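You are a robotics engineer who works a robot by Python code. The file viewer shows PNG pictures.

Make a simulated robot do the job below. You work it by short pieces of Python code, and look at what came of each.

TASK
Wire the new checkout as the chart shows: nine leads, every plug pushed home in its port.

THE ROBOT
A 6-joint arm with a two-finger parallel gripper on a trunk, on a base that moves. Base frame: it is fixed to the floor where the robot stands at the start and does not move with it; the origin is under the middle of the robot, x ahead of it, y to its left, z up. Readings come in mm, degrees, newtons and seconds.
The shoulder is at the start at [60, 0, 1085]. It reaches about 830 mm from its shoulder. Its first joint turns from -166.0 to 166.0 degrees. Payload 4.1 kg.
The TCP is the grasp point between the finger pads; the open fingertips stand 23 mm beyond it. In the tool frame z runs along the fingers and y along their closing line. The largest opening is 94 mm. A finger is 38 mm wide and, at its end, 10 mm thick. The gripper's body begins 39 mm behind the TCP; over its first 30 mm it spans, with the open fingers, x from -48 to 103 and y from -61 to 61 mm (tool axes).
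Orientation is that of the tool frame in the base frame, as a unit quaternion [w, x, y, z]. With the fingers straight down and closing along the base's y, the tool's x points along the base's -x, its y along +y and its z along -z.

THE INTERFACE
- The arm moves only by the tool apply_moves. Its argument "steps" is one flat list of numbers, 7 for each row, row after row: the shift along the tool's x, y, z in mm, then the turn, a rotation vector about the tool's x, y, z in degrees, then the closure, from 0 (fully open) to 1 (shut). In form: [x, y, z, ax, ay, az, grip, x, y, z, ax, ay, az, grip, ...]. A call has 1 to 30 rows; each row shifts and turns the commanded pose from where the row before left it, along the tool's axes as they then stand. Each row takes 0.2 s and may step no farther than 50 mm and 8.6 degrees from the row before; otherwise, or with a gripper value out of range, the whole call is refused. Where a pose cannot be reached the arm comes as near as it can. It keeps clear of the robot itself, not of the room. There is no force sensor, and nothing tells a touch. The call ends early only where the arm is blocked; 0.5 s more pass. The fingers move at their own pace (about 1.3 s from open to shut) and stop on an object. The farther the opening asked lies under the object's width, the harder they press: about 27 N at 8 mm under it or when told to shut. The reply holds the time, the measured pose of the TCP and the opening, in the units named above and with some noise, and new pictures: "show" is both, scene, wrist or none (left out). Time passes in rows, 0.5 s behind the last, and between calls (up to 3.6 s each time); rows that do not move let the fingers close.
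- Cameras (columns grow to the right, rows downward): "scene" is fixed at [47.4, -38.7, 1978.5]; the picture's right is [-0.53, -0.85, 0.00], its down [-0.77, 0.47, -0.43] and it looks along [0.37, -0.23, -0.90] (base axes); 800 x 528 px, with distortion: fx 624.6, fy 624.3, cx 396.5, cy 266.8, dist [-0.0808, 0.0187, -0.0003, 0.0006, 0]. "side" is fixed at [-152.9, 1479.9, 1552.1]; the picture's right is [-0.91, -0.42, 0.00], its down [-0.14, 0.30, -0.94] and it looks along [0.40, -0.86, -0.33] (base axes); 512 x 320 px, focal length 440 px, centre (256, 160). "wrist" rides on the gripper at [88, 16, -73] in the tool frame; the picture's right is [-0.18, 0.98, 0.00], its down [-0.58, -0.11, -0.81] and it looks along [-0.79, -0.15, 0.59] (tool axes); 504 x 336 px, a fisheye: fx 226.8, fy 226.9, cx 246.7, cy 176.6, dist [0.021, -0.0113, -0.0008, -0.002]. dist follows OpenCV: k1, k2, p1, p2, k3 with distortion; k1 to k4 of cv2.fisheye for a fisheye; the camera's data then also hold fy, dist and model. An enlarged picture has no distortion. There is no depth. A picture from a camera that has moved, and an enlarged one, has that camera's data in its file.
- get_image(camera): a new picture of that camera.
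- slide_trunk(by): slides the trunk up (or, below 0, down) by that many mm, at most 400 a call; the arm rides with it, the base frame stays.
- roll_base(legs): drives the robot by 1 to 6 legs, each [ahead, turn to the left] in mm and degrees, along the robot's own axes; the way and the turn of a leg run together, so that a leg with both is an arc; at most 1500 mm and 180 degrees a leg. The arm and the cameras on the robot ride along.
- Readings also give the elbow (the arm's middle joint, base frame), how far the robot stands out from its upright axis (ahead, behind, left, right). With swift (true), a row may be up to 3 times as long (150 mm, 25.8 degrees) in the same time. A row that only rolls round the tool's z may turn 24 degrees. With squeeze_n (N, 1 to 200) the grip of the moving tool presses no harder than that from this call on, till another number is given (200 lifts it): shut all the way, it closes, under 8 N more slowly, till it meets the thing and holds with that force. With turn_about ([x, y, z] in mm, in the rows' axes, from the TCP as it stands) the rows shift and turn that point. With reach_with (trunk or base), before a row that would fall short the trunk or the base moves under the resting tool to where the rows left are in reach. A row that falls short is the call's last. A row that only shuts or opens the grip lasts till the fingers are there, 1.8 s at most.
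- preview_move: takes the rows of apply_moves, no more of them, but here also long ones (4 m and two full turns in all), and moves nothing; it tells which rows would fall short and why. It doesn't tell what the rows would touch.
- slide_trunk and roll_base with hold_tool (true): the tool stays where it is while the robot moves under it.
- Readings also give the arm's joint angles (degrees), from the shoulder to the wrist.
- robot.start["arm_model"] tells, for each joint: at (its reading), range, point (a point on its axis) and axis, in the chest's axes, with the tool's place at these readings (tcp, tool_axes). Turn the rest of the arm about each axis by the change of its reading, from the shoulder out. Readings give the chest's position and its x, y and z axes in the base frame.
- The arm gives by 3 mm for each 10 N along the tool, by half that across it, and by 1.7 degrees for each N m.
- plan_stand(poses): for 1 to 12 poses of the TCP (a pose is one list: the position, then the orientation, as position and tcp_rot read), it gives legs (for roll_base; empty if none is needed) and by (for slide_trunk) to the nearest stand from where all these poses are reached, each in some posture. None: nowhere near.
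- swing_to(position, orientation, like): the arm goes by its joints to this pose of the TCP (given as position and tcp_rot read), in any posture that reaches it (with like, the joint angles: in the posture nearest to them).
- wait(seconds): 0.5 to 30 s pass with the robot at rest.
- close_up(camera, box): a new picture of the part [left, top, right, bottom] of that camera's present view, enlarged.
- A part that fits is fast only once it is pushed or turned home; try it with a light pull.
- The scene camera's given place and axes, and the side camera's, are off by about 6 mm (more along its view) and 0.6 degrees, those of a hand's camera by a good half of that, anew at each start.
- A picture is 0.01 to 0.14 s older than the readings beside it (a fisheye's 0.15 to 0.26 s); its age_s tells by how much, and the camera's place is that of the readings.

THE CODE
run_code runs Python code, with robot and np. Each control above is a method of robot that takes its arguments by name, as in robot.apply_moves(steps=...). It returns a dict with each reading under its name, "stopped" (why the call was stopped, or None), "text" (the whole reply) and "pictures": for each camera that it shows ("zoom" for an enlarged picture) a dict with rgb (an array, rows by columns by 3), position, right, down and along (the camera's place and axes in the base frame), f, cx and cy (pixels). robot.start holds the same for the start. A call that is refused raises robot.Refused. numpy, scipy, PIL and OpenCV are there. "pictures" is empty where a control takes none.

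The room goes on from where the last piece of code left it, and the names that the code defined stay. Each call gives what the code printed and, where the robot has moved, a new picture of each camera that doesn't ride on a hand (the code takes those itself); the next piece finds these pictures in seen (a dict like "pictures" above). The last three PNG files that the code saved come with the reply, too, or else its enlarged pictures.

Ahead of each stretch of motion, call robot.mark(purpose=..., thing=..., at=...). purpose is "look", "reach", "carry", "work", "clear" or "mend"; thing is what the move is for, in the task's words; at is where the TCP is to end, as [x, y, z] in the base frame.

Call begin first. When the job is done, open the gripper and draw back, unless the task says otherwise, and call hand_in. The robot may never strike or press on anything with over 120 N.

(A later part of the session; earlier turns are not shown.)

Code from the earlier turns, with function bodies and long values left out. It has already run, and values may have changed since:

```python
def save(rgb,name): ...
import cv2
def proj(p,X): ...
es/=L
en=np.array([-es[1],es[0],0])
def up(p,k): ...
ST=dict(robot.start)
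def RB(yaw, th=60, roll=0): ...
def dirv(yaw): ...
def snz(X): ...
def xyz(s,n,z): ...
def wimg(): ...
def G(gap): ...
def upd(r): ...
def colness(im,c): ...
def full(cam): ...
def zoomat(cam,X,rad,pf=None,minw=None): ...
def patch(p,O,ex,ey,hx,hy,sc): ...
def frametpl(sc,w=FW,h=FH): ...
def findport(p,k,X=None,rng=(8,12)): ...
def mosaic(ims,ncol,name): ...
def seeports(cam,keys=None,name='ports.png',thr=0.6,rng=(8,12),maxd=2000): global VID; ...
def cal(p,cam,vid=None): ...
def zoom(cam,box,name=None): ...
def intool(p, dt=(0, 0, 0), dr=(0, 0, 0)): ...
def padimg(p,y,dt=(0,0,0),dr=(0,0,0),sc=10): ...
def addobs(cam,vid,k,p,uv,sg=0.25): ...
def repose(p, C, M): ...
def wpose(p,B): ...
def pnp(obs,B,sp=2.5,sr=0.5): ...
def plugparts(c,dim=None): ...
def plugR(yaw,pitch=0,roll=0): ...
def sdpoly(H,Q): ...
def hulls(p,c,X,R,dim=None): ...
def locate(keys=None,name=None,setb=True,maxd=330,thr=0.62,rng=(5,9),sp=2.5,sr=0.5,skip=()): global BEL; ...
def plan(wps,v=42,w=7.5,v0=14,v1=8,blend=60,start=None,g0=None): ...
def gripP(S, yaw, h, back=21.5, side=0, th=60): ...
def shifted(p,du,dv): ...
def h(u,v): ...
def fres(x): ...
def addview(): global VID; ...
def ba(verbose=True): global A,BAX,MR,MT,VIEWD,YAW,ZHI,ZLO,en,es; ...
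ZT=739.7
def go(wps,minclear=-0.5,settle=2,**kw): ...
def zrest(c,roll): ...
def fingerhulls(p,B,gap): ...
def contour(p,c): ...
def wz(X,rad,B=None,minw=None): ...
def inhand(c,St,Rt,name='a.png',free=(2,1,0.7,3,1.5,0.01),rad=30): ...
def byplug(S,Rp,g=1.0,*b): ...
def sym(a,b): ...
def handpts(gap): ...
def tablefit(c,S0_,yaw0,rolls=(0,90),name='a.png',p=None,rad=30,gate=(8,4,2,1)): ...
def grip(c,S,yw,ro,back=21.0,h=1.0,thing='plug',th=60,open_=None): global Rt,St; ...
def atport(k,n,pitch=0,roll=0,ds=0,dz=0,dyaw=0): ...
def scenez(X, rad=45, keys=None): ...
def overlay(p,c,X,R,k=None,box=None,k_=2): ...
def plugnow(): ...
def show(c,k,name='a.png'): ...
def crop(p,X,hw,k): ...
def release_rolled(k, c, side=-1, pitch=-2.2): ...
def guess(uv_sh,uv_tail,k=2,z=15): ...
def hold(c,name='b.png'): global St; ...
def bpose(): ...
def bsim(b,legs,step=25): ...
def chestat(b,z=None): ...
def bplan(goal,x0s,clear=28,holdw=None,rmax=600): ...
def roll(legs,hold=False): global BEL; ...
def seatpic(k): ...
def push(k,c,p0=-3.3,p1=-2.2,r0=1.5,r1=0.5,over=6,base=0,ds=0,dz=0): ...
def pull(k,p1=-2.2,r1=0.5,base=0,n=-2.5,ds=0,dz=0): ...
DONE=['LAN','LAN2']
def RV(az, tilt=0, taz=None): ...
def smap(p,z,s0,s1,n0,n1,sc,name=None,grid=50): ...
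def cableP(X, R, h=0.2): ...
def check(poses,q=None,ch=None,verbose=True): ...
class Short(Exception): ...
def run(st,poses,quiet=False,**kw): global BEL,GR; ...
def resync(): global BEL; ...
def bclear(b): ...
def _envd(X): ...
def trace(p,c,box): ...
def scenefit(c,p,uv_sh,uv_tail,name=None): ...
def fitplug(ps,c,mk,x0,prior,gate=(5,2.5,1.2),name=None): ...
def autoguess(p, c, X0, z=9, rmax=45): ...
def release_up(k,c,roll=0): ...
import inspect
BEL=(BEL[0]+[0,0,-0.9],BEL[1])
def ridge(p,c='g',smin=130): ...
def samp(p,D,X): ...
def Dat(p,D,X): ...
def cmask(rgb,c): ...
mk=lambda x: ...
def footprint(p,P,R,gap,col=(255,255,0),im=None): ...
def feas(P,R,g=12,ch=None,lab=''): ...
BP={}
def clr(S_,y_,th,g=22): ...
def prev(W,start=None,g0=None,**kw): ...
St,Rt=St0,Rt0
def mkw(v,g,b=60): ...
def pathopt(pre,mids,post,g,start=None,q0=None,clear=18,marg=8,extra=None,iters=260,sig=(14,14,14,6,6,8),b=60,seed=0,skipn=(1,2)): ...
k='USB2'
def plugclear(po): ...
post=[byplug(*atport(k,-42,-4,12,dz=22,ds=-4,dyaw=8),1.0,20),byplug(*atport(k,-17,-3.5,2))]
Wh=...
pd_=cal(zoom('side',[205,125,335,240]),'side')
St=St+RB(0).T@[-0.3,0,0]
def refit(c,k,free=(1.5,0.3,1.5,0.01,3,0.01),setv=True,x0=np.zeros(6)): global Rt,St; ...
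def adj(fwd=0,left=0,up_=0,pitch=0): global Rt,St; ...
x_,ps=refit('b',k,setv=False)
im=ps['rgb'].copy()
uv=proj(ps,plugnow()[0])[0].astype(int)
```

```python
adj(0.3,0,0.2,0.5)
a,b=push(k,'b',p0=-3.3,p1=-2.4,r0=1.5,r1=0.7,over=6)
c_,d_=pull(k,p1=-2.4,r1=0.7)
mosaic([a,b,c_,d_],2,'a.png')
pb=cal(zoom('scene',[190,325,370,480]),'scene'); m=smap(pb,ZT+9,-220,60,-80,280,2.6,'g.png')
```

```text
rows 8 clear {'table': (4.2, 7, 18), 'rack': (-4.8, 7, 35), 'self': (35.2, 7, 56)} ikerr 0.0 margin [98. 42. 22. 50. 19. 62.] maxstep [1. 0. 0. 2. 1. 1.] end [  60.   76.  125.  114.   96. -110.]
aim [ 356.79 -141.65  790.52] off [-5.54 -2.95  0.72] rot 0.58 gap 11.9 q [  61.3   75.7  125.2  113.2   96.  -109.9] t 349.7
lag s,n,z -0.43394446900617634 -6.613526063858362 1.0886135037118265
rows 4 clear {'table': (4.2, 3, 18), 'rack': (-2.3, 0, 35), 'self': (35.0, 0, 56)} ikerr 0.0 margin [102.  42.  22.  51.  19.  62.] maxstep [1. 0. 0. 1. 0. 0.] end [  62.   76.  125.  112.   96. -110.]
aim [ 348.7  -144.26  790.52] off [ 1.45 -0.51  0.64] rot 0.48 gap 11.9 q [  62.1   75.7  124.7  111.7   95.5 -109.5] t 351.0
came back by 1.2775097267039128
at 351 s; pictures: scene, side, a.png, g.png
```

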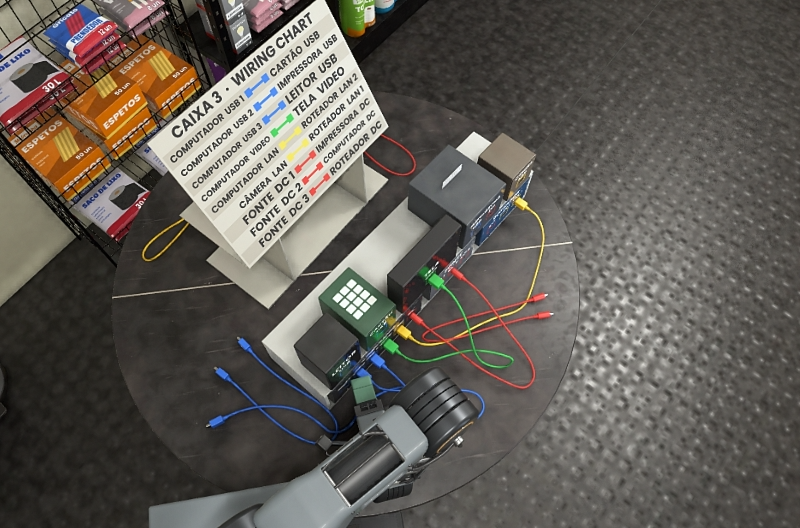

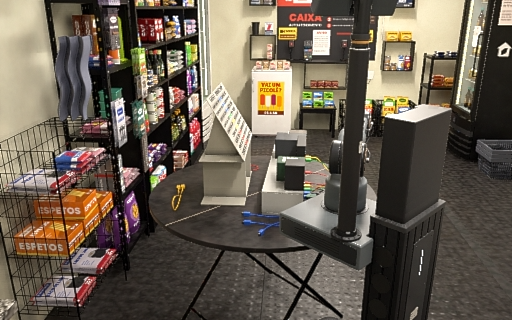

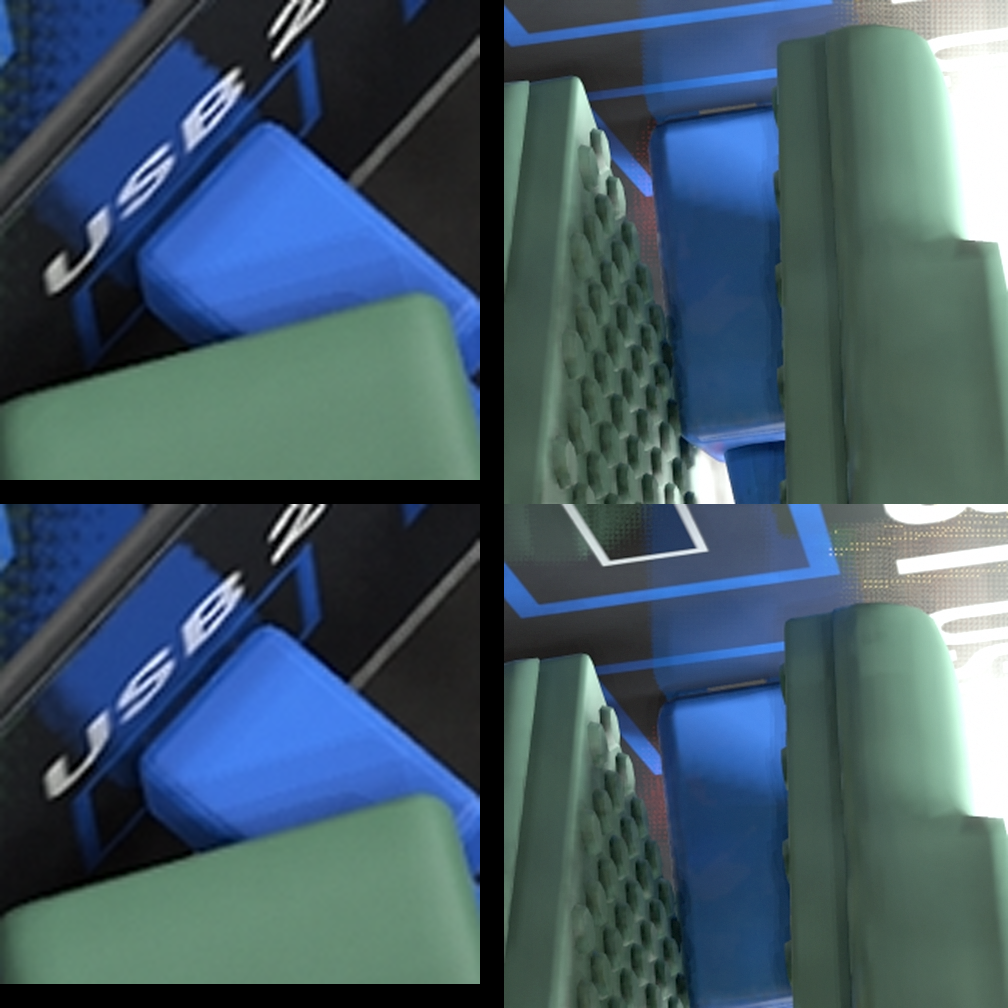

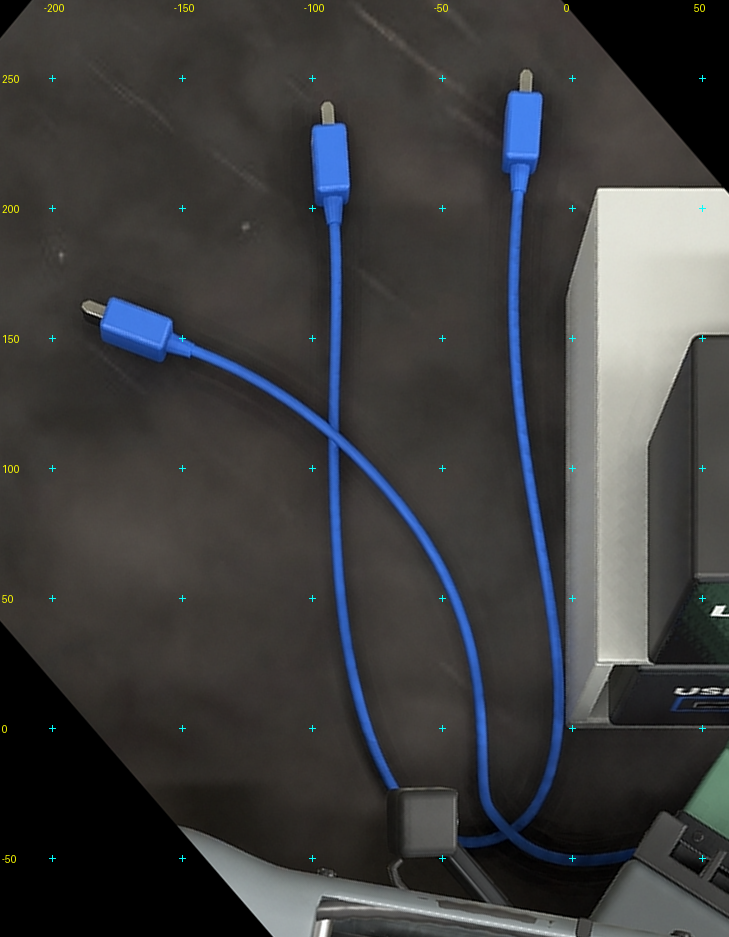

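```python
DONE.append('USB2')
pz=cal(zoomat('scene',xyz(-170,155,750),40,cal(full('scene'),'scene'),minw=88),'scene')
S,yw,ro=tablefit('b',xyz(-180,159,750),88,p=pz,gate=(5,3,1.5)); print(snz(S),yw,ro)
for th in(60,50,45,40,35): print(th,[(d,clr(S-15*dirv(yw)+15*dirv(yw+d),yw+d,th)) for d in(-40,-35,-30,-20,-10,0)])
```

```text
roll 0 [458.88 147.12  84.43] err 0.38 128
roll 90 [455.96 146.9   87.3 ] err 0.21 163
[-179.51  157.67  748.55] 87.30487248266296 90
60 [(-40, (27, 13)), (-35, (21, 15)), (-30, (10, 17)), (-20, (-10, 22)), (-10, (-26, 27)), (0, (-35, 32))]
50 [(-40, (46, 9)), (-35, (37, 11)), (-30, (30, 13)), (-20, (14, 18)), (-10, (3, 22)), (0, (-7, 27))]
45 [(-40, (56, 8)), (-35, (48, 10)), (-30, (41, 12)), (-20, (26, 16)), (-10, (12, 21)), (0, (3, 25))]
40 [(-40, (63, 8)), (-35, (58, 9)), (-30, (50, 11)), (-20, (35, 15)), (-10, (22, 19)), (0, (15, 23))]
35 [(-40, (68, 7)), (-35, (67, 9)), (-30, (59, 11)), (-20, (45, 14)), (-10, (33, 18)), (0, (28, 21))]
at 351 s; pictures: a.png
```

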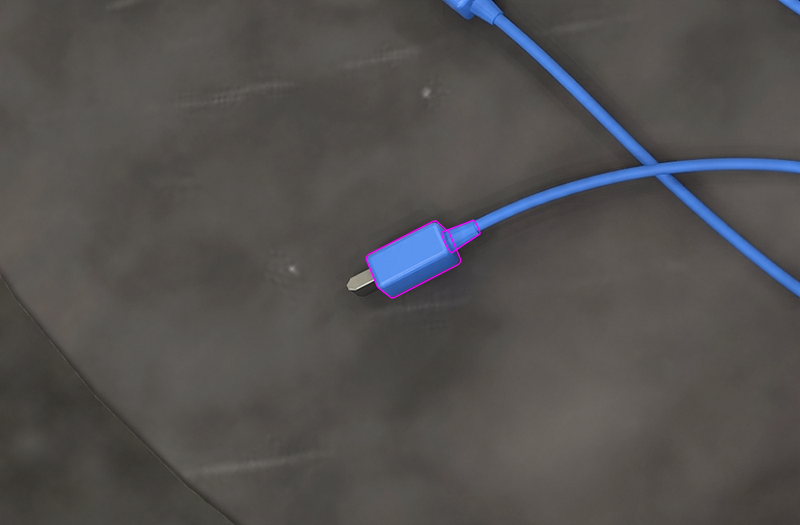

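```python
yg=yw-6; Sg=S-15*dirv(yw)+15*dirv(yg); Ph=gripP(Sg,yg,42,25,th=42)
P,R,_=byplug(*atport('USB2',-1.2,-2.4,0))
pre=[(P-22*es-12*en+[0,0,4],R,G(22),10)]; post=[(Ph,RB(yg,42),G(27))]
Wh=pathopt(pre,[(25,-90,850,51,42,-45),(-48,-10,985,78,40,0),(-130,110,900,80,38,0)],post,G(26),iters=250,skipn=(2,0),clear=22,marg=10)
_=prev(pre+Wh+post,v=38,w=7.5,v0=7)
```

```text
cost 922 pen 36 [[33.0, -88.0, 836.0, 46.0, 44.0, -32.0], [-59.0, -4.0, 987.0, 90.0, 45.0, -12.0], [-147.0, 123.0, 892.0, 77.0, 34.0, 15.0]]
rows 23 clear {'table': (6.0, 0, 18), 'rack': (9.7, 0, 35), 'self': (23.0, 4, 52)} ikerr 0.0 margin [94. 42.  9. 55. 19. 60.] maxstep [ 9.  7.  3. 10.  7. 13.] end [  3.  46. 130.  71.  43.   6.]
every row is in reach
at 351 s; pictures: scene, side
```

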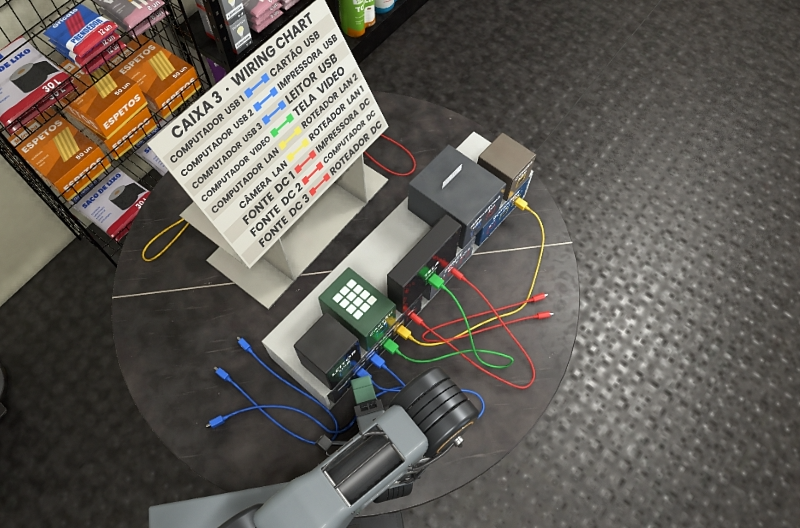

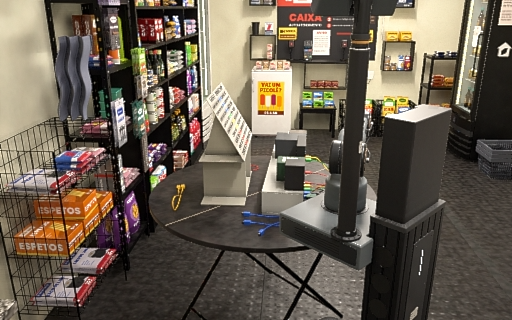

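```python
W=release_rolled('USB2','b',side=-1,pitch=-2.4)+Wh+post
robot.mark(purpose='reach',thing='free plug of the blue lead from USB2',at=list(Ph))
go(W,v=38,w=7.5,v0=7,minclear=-1)
resync(); save(wimg()['rgb'],'w.png')
S,yw,ro=tablefit('b',S,yw,rad=40); print(snz(S),yw,ro)
m=smap(cal(zoom('scene',[180,250,600,528]),'scene'),ZT+3,-220,300,-280,280,1.8,'h.png')
```

```text
rows 24 clear {'table': (4.8, 0, 18), 'rack': (8.8, 0, 35), 'self': (21.7, 4, 52)} ikerr 0.0 margin [94. 42.  9. 54. 19. 60.] maxstep [ 8.  6.  3. 10.  7. 13.] end [  3.  46. 130.  71.  43.   6.]
aim [453.55 120.78 811.51] off [-0.94 -2.12 -0.26] rot 0.17 gap 26.9 q [  3.1  45.6 130.   70.6  43.2   5.9] t 357.4
roll 0 [458.4  145.87  83.91] err 0.33 245
roll 90 [456.3  145.87  87.05] err 0.27 340
[-178.42  157.68  748.55] 87.05301604515127 90
at 357 s; pictures: scene, side, w.png, a.png, h.png
```

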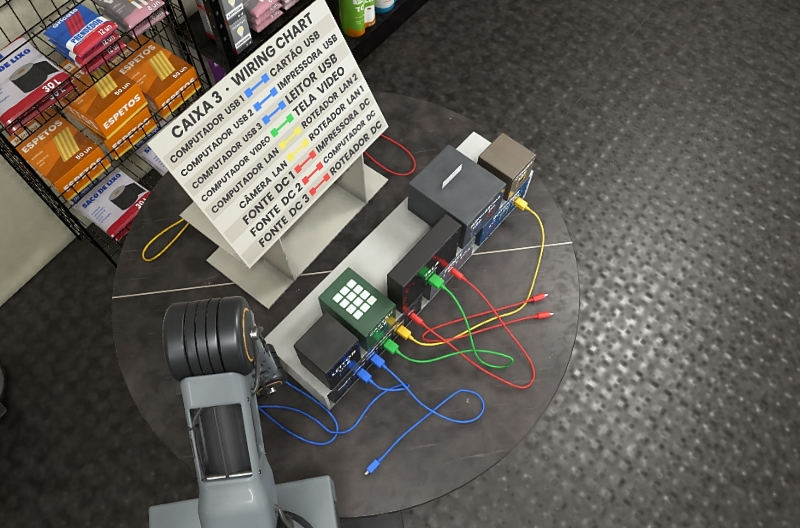

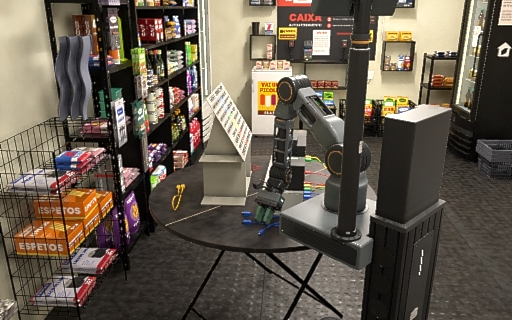

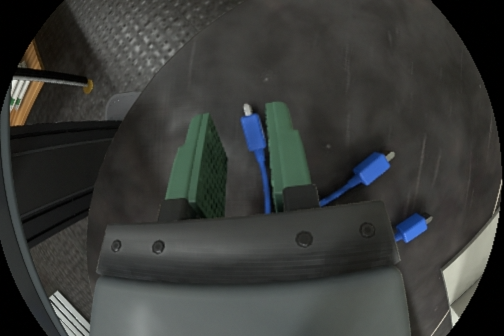

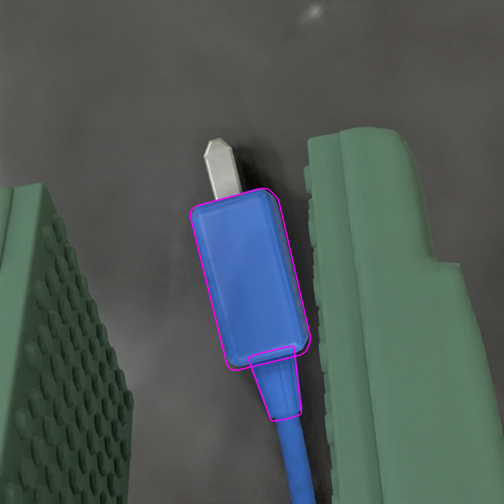

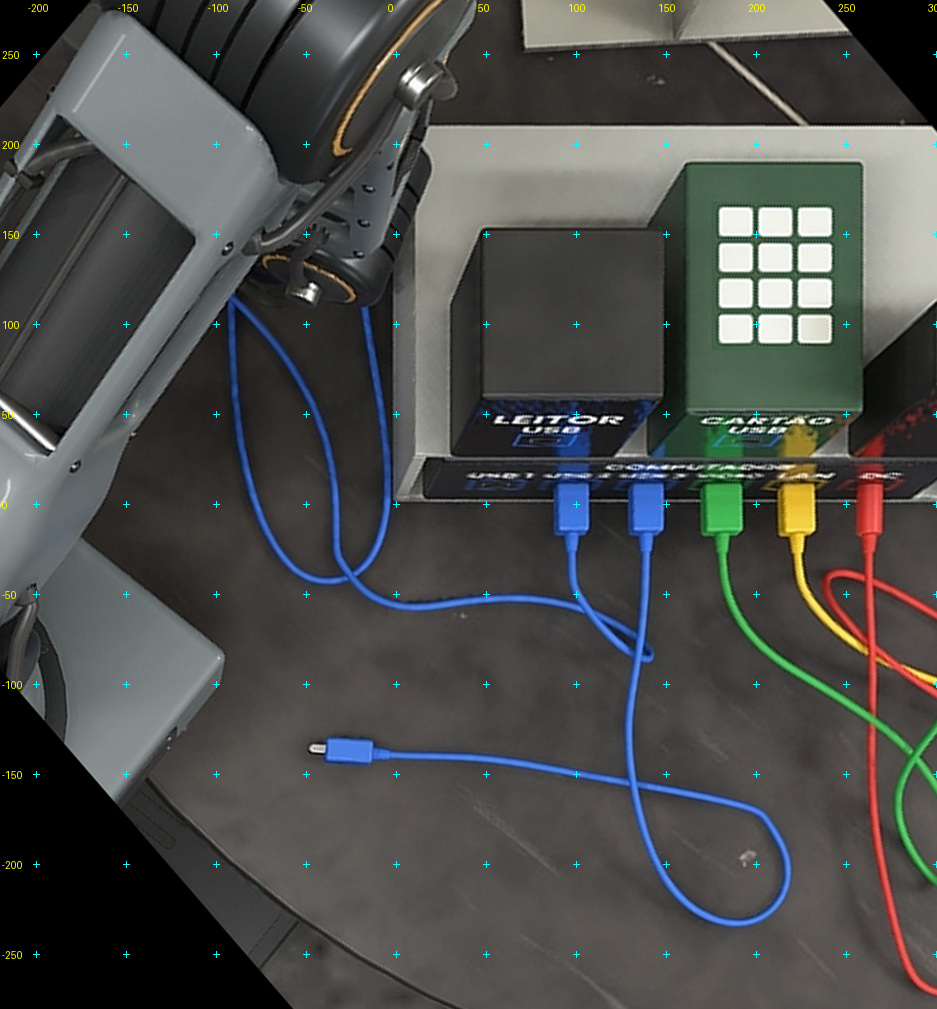

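```python
yg=yw-4; Sg=S-15*dirv(yw)+15*dirv(yg)
S1=xyz(-182,170,S[2]); y1=53
P0=gripP(Sg,yg,1.8,23,th=42); Sm=(Sg+S1)/2
W=[(P0+[0,0,20],RB(yg,42),G(23),8),(P0,RB(yg,42),G(20),0.5),(P0-0.5*dirv(yg),RB(yg-2,42),G(16.5),0.5),(gripP(Sm,66,1.8,22,th=48),RB(66,48),G(16.5),20),(gripP(S1,y1,1.6,21),RB(y1),G(16.5))]
robot.mark(purpose='reach',thing='free plug of the blue lead from USB2',at=list(W[-1][0]))
go(W[:2],v=12,v0=8,v1=3,settle=0)
go([(P0,RB(yg,42),G(16.5))],v=12,settle=1)
go(W[3:],v=10,w=4,v0=4,v1=3,settle=2)
resync(); S,yw,ro=tablefit('b',S1,y1+5,rolls=(90,),gate=(5,3,1.5)); print(snz(S),yw,'ahead of low corner',(S-(BEL[0]+BEL[1]@[-19,0,23]))@dirv(y1))
```

```text
rows 5 clear {'table': (1.8, 4, 0), 'rack': (17.6, 0, 56)} ikerr 0.0 margin [161.  64.  18.  91.  72. 167.] maxstep [0. 2. 1. 1. 0. 1.] end [  2.  54. 125.  73.  42.   1.]
aim [454.41 121.69 771.31] off [1.43 0.38 1.47] rot 0.21 gap 20.9 q [  2.2  53.6 125.2  72.7  42.5   1.8] t 359.4
rows 1 clear {'table': (1.8, 0, 0), 'rack': (18.4, 0, 56)} ikerr 0.0 margin [162.  64.  22.  91.  73. 171.] maxstep 0 end [  2.  54. 125.  73.  42.   1.]
aim [454.41 121.69 771.31] off [1.42 0.4  1.43] rot 0.20 gap 16.9 q [  2.2  53.6 125.2  72.7  42.5   1.7] t 359.9
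rows 11 clear {'table': (1.4, 7, 1), 'rack': (18.7, 0, 56)} ikerr 0.0 margin [154.  55.  15.  59.  52. 154.] maxstep [1. 2. 1. 4. 3. 2.] end [ 10.  63. 132. 105.  63. -18.]
aim [448.02 127.97 769.25] off [-0.21  1.19  0.09] rot 0.25 gap 16.9 q [  9.7  63.2 132.5 104.8  62.9 -17.4] t 362.6
roll 90 [460.42 154.05  69.78] err 0.36 356
[-184.94  164.11  748.55] 69.78370902580615 ahead of low corner 17.351978328832843
at 363 s; pictures: scene, side, a.png
```

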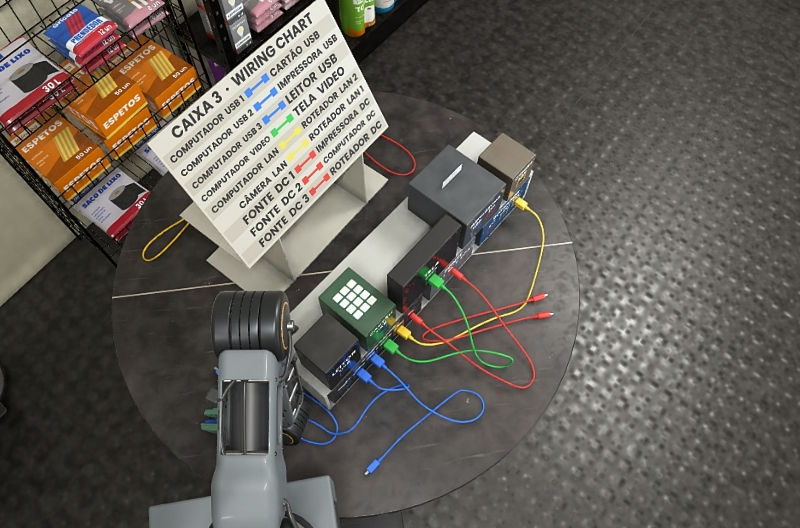

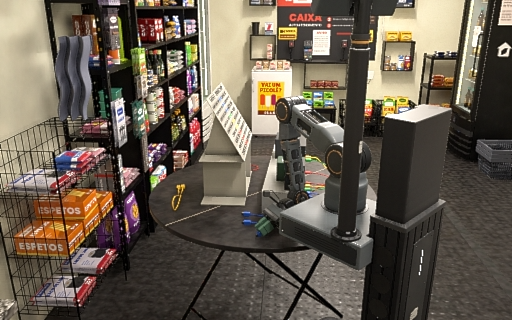

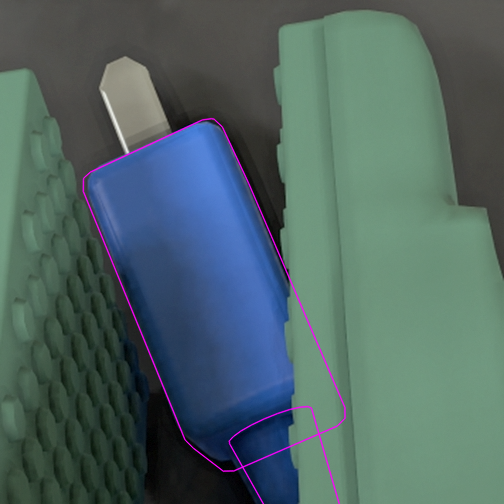

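```python
yg=59.5; Sg=S-15*dirv(yw)+15*dirv(yg); Pg=gripP(Sg,yg,1.5,21.2)
go([(Pg,RB(yg),G(17))],v=5,w=3,v0=3,v1=2,settle=0)
run(BEL,[(BEL[0],BEL[1],1.0)]*2)
St=BEL[1].T@(Sg-BEL[0]); St[1]=0; Rt=RB(0).T@plugR(0,0,90)
hold('b'); St[1]=0; print(St)
```

```text
rows 3 clear {'table': (1.3, 0, 27), 'rack': (13.4, 2, 56)} ikerr 0.0 margin [153.  55.  16.  62.  53. 156.] maxstep [0. 0. 1. 3. 1. 1.] end [ 11.  63. 130.  96.  61. -14.]
aim [446.8  125.65 769.15] off [0.32 0.17 2.07] rot 0.26 gap 16.9 q [ 10.6  62.4 130.1  96.7  60.7 -14.5] t 363.6
aim [446.8  125.65 769.15] off [0.32 0.16 2.  ] rot 0.27 gap 12.2 q [ 10.6  62.4 130.1  96.7  60.7 -14.5] t 364.6
in hand: fwd,left,up,yaw,pitch,roll [ 1.28 -0.51 -0.13 -0.    0.    0.  ] err 0.20 193 shoulder [ 32.89  -0.51 -20.73]
[-1.51  0.   38.85]
at 365 s; pictures: scene, side, b.png
```

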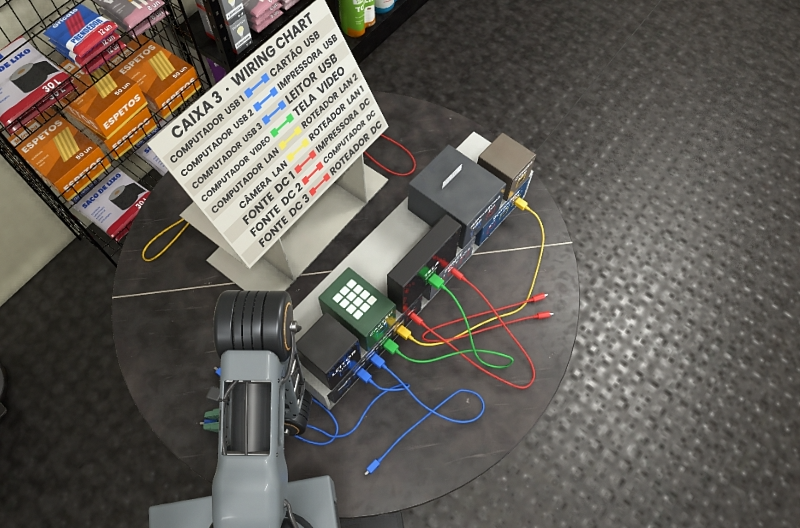

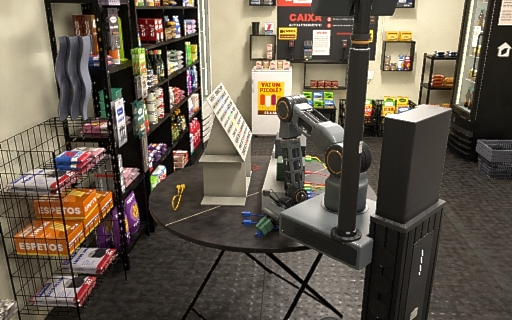

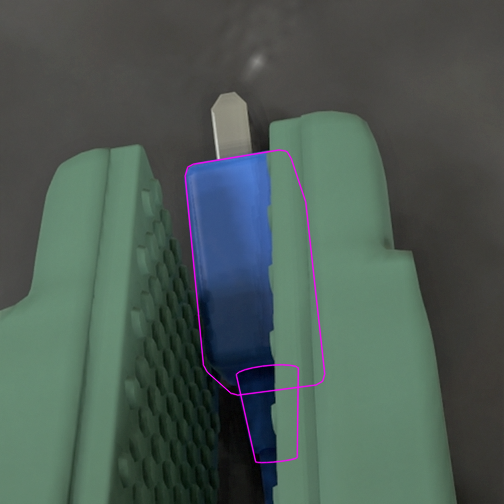

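```python
adj(0.3,0,-1.2,0); k='IUSB'
pre=[(BEL[0]+[0,0,45]-3*es,BEL[1],1.0,25)]
post=[byplug(xyz(140,-150,975),plugR(50,-15,55),1.0,80),byplug(xyz(380,-110,945),plugR(26,-5,22))]
Wh=pathopt(pre,[(-140,110,900,70,40,0),(-55,-10,990,85,42,-8)],post,1.0,iters=200,skipn=(2,0),clear=22,marg=10,extra=plugclear)
_=prev(pre+Wh+post,v=32,w=7,v0=7,v1=6)
robot.mark(purpose='carry',thing='blue plug to IMPRESSORA USB',at=list(byplug(*atport(k,-16,0,2))[0]))
go(pre+Wh+post,v=32,w=7,v0=7,v1=6)
save(zoom('scene',[330,260,560,440])['rgb'],'g.png'); save(wimg()['rgb'],'w.png'); save(cv2.resize(zoom('side',[280,140,350,200])['rgb'],None,fx=2,fy=2),'h.png')
```

```text
cost 1040 pen 13 [[-144.0, 147.0, 873.0, 65.0, 43.0, 5.0], [-68.0, 17.0, 970.0, 100.0, 37.0, -2.0]]
rows 27 clear {'table': (14.9, 0, 0), 'rack': (18.1, 0, 56)} ikerr 0.0 margin [ 91.  53.  10.  68.  35. 147.] maxstep [ 7.  9.  6. 14.  6. 12.] end [ 68.  65.  64.  80.  77. -20.]
every row is in reach
rows 27 clear {'table': (14.9, 0, 0), 'rack': (18.1, 0, 56)} ikerr 0.0 margin [ 91.  53.  10.  68.  35. 147.] maxstep [ 7.  9.  6. 14.  6. 12.] end [ 68.  65.  64.  80.  77. -20.]
aim [ 334.81 -463.64  956.08] off [-0.36  0.99  0.37] rot 0.38 gap 12.2 q [ 68.1  64.3  64.9  80.9  77.4 -20.7] t 370.6
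at 371 s; pictures: scene, side, g.png, w.png, h.png
```

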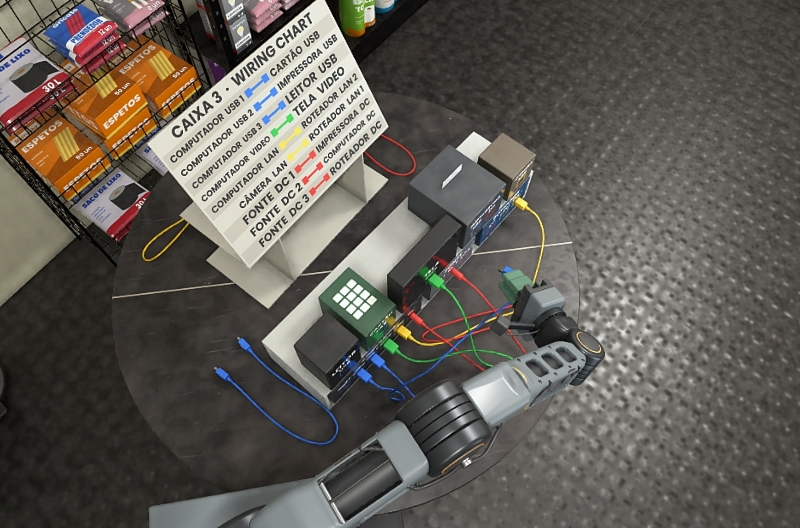

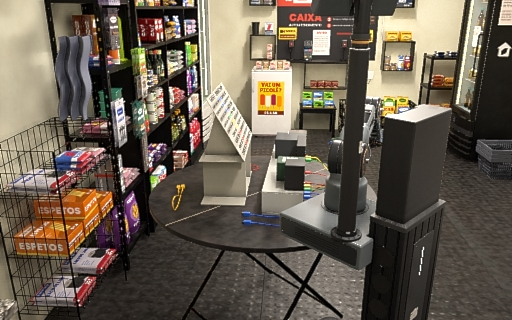

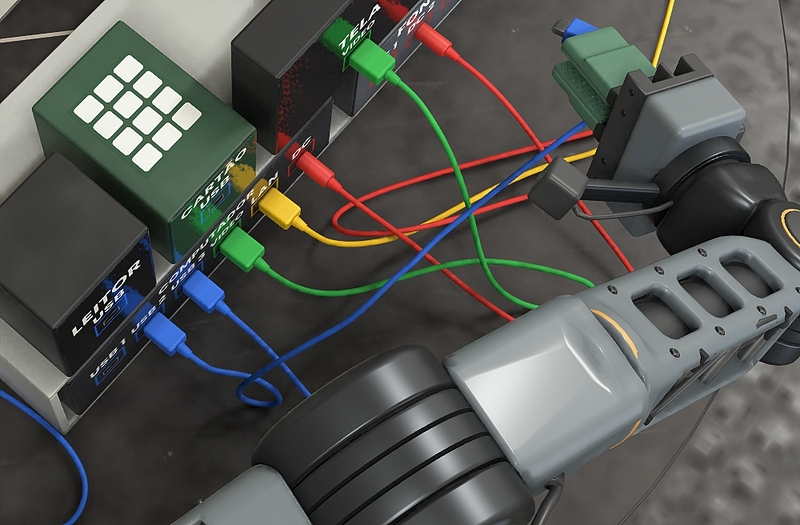

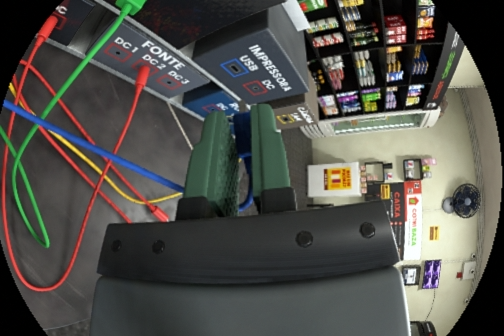

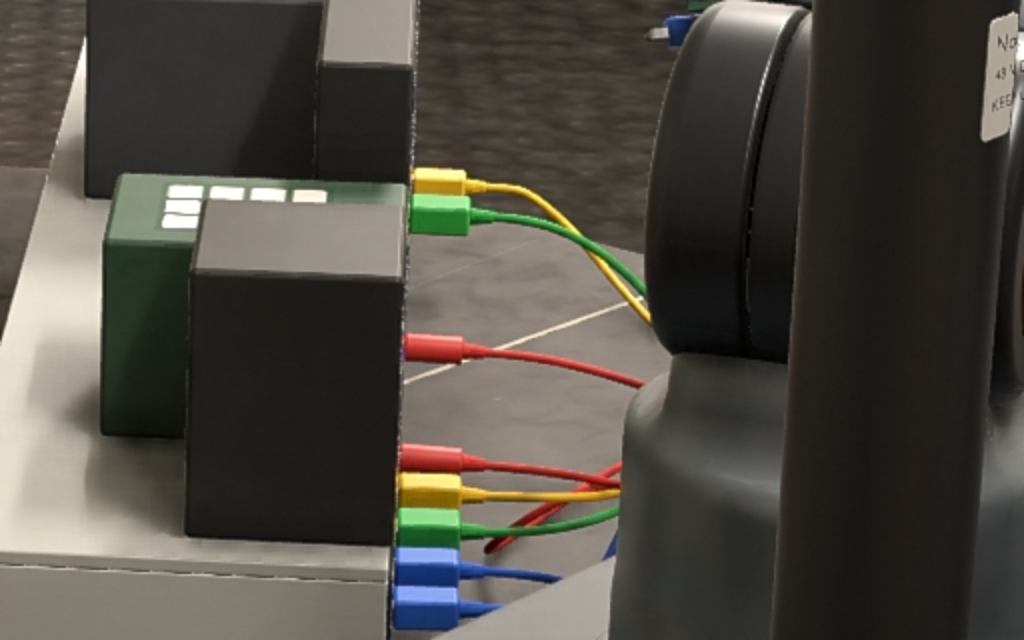

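```python
W=[byplug(*atport(k,-42,-1,9,dz=14,ds=-6,dyaw=2),1.0,20),byplug(*atport(k,-16,0,3))]
_=prev(W,v=18,w=6,v0=6,v1=4)
P_,R_,_=W[-1]; print('camera at',snz(P_+R_@[93,17,-75]))
go(W,v=18,w=6,v0=6,v1=4)
locate(skip=DONE,rng=(9,14)); locate(skip=DONE); show('b',k)
save(zoom('scene',[330,240,560,420])['rgb'],'g.png'); save(cv2.resize(zoom('side',[290,150,340,190])['rgb'],None,fx=2,fy=2),'h.png')
```

```text
rows 10 clear {'rack': (19.8, 9, 8)} ikerr 0.0 margin [ 97.  33.  43.  59.  38. 133.] maxstep [1. 3. 4. 3. 1. 3.] end [ 58.  85.  45. 105.  71. -39.]
every row is in reach
camera at [309.75 -67.65 905.34]
rows 10 clear {'rack': (19.8, 9, 8)} ikerr 0.0 margin [ 97.  33.  43.  59.  38. 133.] maxstep [1. 3. 4. 3. 1. 3.] end [ 58.  85.  45. 105.  71. -39.]
aim [ 445.01 -493.57  882.19] off [ 0.23 -0.45  0.83] rot 0.51 gap 12.2 q [ 57.6  84.5  45.7 104.9  70.6 -39.5] t 373.1
locate 5 shift s,n,z [ 0.38 -0.97  1.24] rot [ 0.46  0.42 -0.45] res 0.16 0.24 sd [0.18 0.15 0.18]
locate 5 shift s,n,z [-0.68 -0.34 -0.1 ] rot [-0.19 -0.29 -0.13] res 0.03 0.09 sd [0.17 0.14 0.18]
shoulder from port s,n,z [  0.02 -17.53   0.99] scene reg [[0.7, 2.3], [1.0, 2.1], [1.1, 2.1], [0.9, 2.4]]
at 373 s; pictures: scene, side, a.png, g.png, h.png
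```

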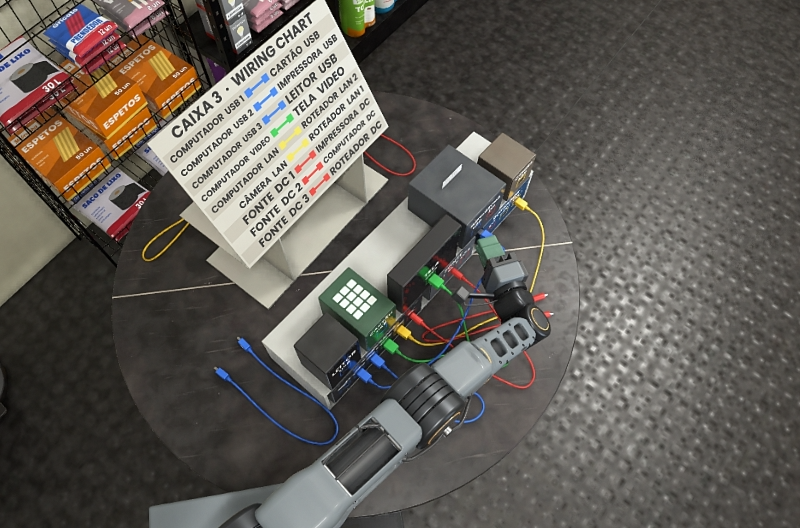

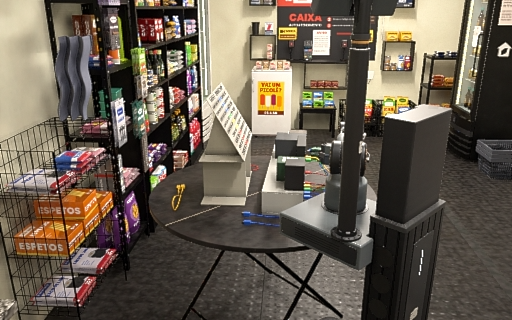

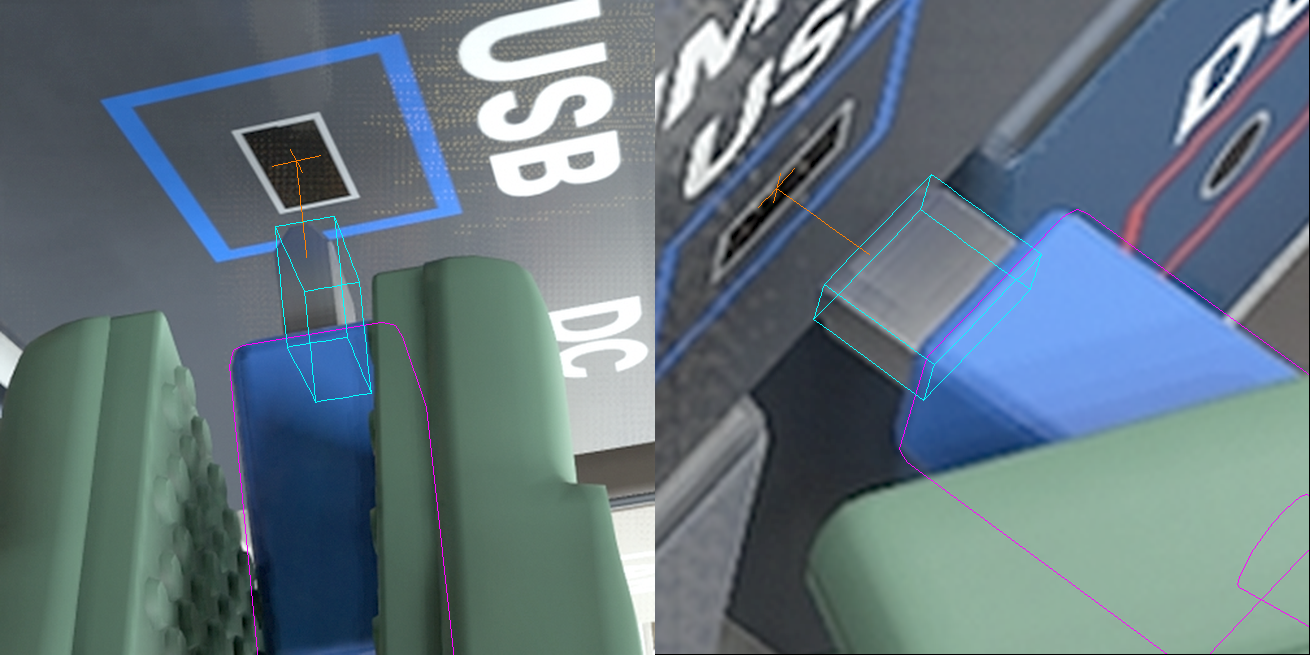

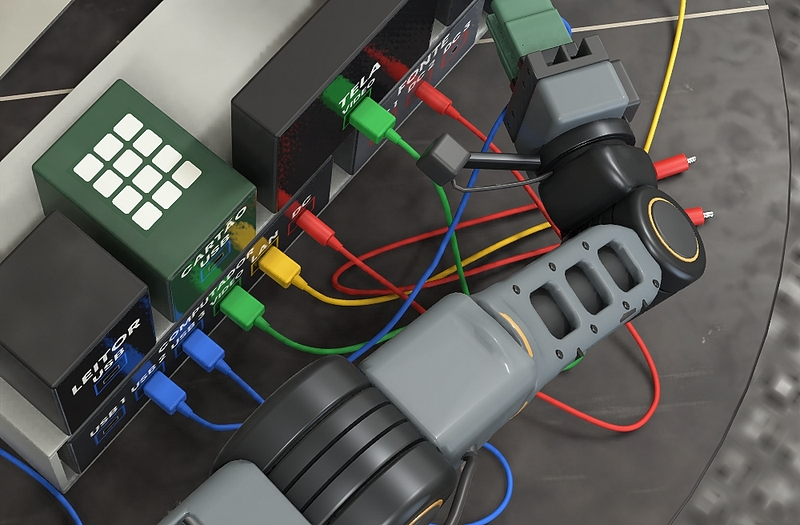

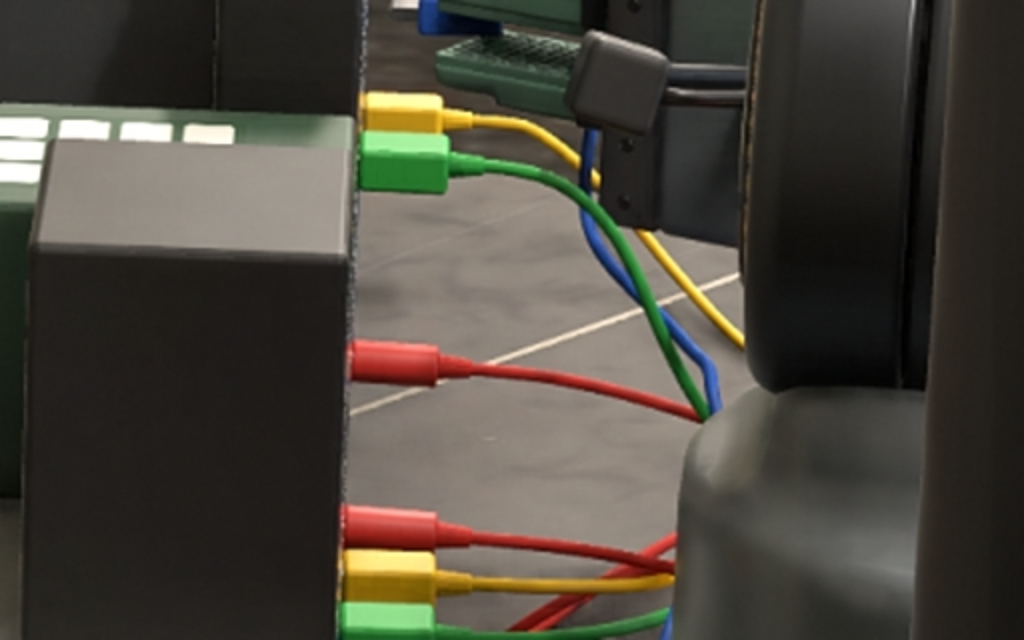

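```python
a,b=push(k,'b',0,0,1.8,1.0,over=6,dz=0.2)
c_,d_=pull(k,0,1.0,n=-3,dz=0.2)
mosaic([a,b,c_,d_],2,'a.png')
```

```text
rows 8 clear {'rack': (-2.2, 7, 9)} ikerr 0.0 margin [107.  33.  43.  57.  44. 130.] maxstep [0. 1. 1. 0. 0. 0.] end [ 55.  85.  45. 107.  70. -42.]
aim [ 465.94 -486.79  881.62] off [-5.74 -1.21  0.55] rot 0.80 gap 12.2 q [ 55.8  84.8  46.3 107.9  70.5 -43.4] t 375.2
lag s,n,z -0.7566118956180701 -7.178076065019419 0.09707535617451413
rows 4 clear {'rack': (0.4, 0, 9)} ikerr 0.0 margin [108.  33.  43.  57.  44. 129.] maxstep [0. 0. 0. 0. 0. 0.] end [ 56.  85.  45. 107.  71. -42.]
aim [ 457.37 -489.56  881.62] off [2.13 0.9  0.87] rot 0.57 gap 12.1 q [ 56.3  85.6  44.5 106.5  71.  -41.9] t 376.5
came back by 1.2310106385386643
at 377 s; pictures: scene, side, a.png
```

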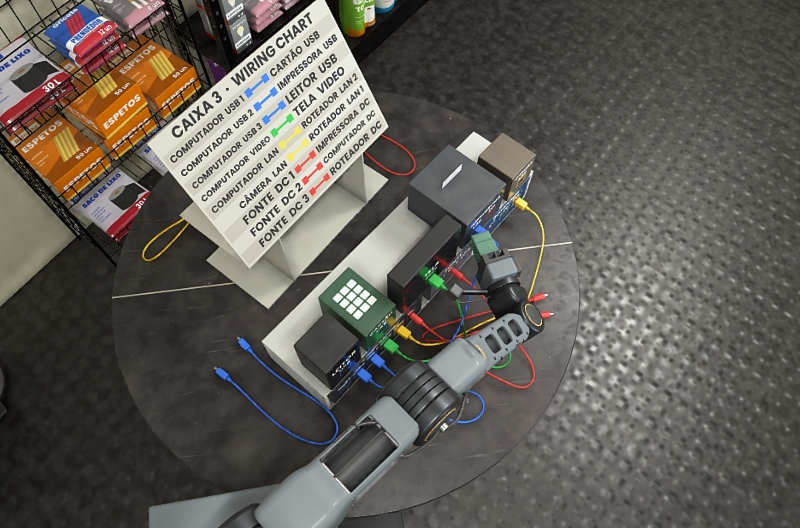

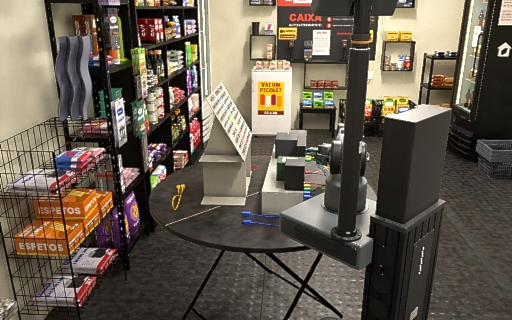

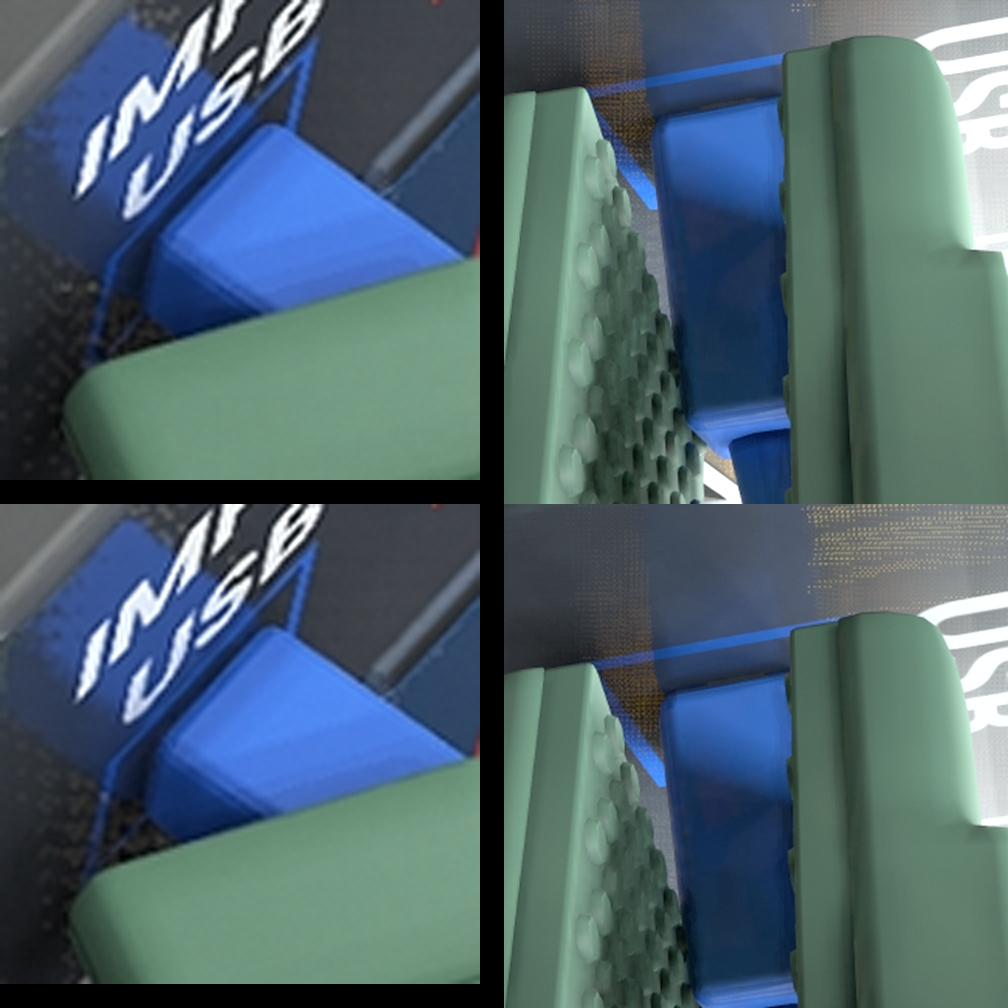

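```python
DONE.append('IUSB')
S,yw=BP['A2']; Ph=gripP(S,yw,42,21)
P,R,_=byplug(*atport('IUSB',-1.2,0,1.5)); g=G(22)
pre=[(P-24*es-14*en+[0,0,3],R,g,10),(P-45*es-45*en+[0,0,55],RB(22,55,-70),g,40)]; post=[(Ph,RB(yw),G(27))]
Wh=pathopt(pre,[(170,-70,1020,50,42,-25),(-45,30,1020,70,38,0),(-90,170,920,32,38,8)],post,G(26),iters=250,skipn=(3,0),clear=22,marg=9)
_=prev(pre+Wh+post,v=42,w=7.5,v0=7)
robot.mark(purpose='clear',thing='let go of the plug in IMPRESSORA USB',at=list(pre[1][0]))
run(BEL,[(P,R,G(14)),(P,R,g)],quiet=True)
robot.mark(purpose='reach',thing='plug of the last blue lead',at=list(Ph))
go(pre+Wh+post,v=42,w=7.5,v0=7,minclear=-1)
resync(); save(wimg()['rgb'],'w.png')
S,yw,ro=tablefit('b',S,yw,rad=40); print(snz(S),yw,ro)
m=smap(cal(zoom('scene',[200,200,600,500]),'scene'),ZT+3,-120,560,-300,120,1.8,'h.png')
```

```text
cost 1095 pen 26 [[161.0, -60.0, 994.0, 42.0, 44.0, -28.0], [-25.0, 16.0, 1017.0, 61.0, 49.0, -9.0], [-66.0, 173.0, 943.0, 32.0, 43.0, 11.0]]
rows 23 clear {'table': (42.0, 22, 0), 'rack': (13.7, 0, 35)} ikerr 0.0 margin [103.  36.   8.  27.  43. 127.] maxstep [ 7. 10.  9. 21.  9. 19.] end [  5.  54. 136. 137.  67.  -8.]
every row is in reach
rows 23 clear {'table': (42.0, 22, 0), 'rack': (12.7, 0, 34)} ikerr 0.0 margin [103.  36.   9.  27.  43. 127.] maxstep [ 7. 10.  9. 21.  9. 19.] end [  5.  54. 135. 137.  67.  -8.]
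aim [520.99  75.63 809.65] off [-4.76  0.78 -3.4 ] rot 0.63 gap 27.0 q [  5.   55.1 135.8 136.3  67.8  -9.3] t 382.7
roll 0 [551.16  85.15  18.29] err 0.33 244
roll 90 [549.1   86.67  21.44] err 0.19 290
[-93.61 227.85 748.55] 21.440580789155568 90
at 383 s; pictures: scene, side, w.png, a.png, h.png
```

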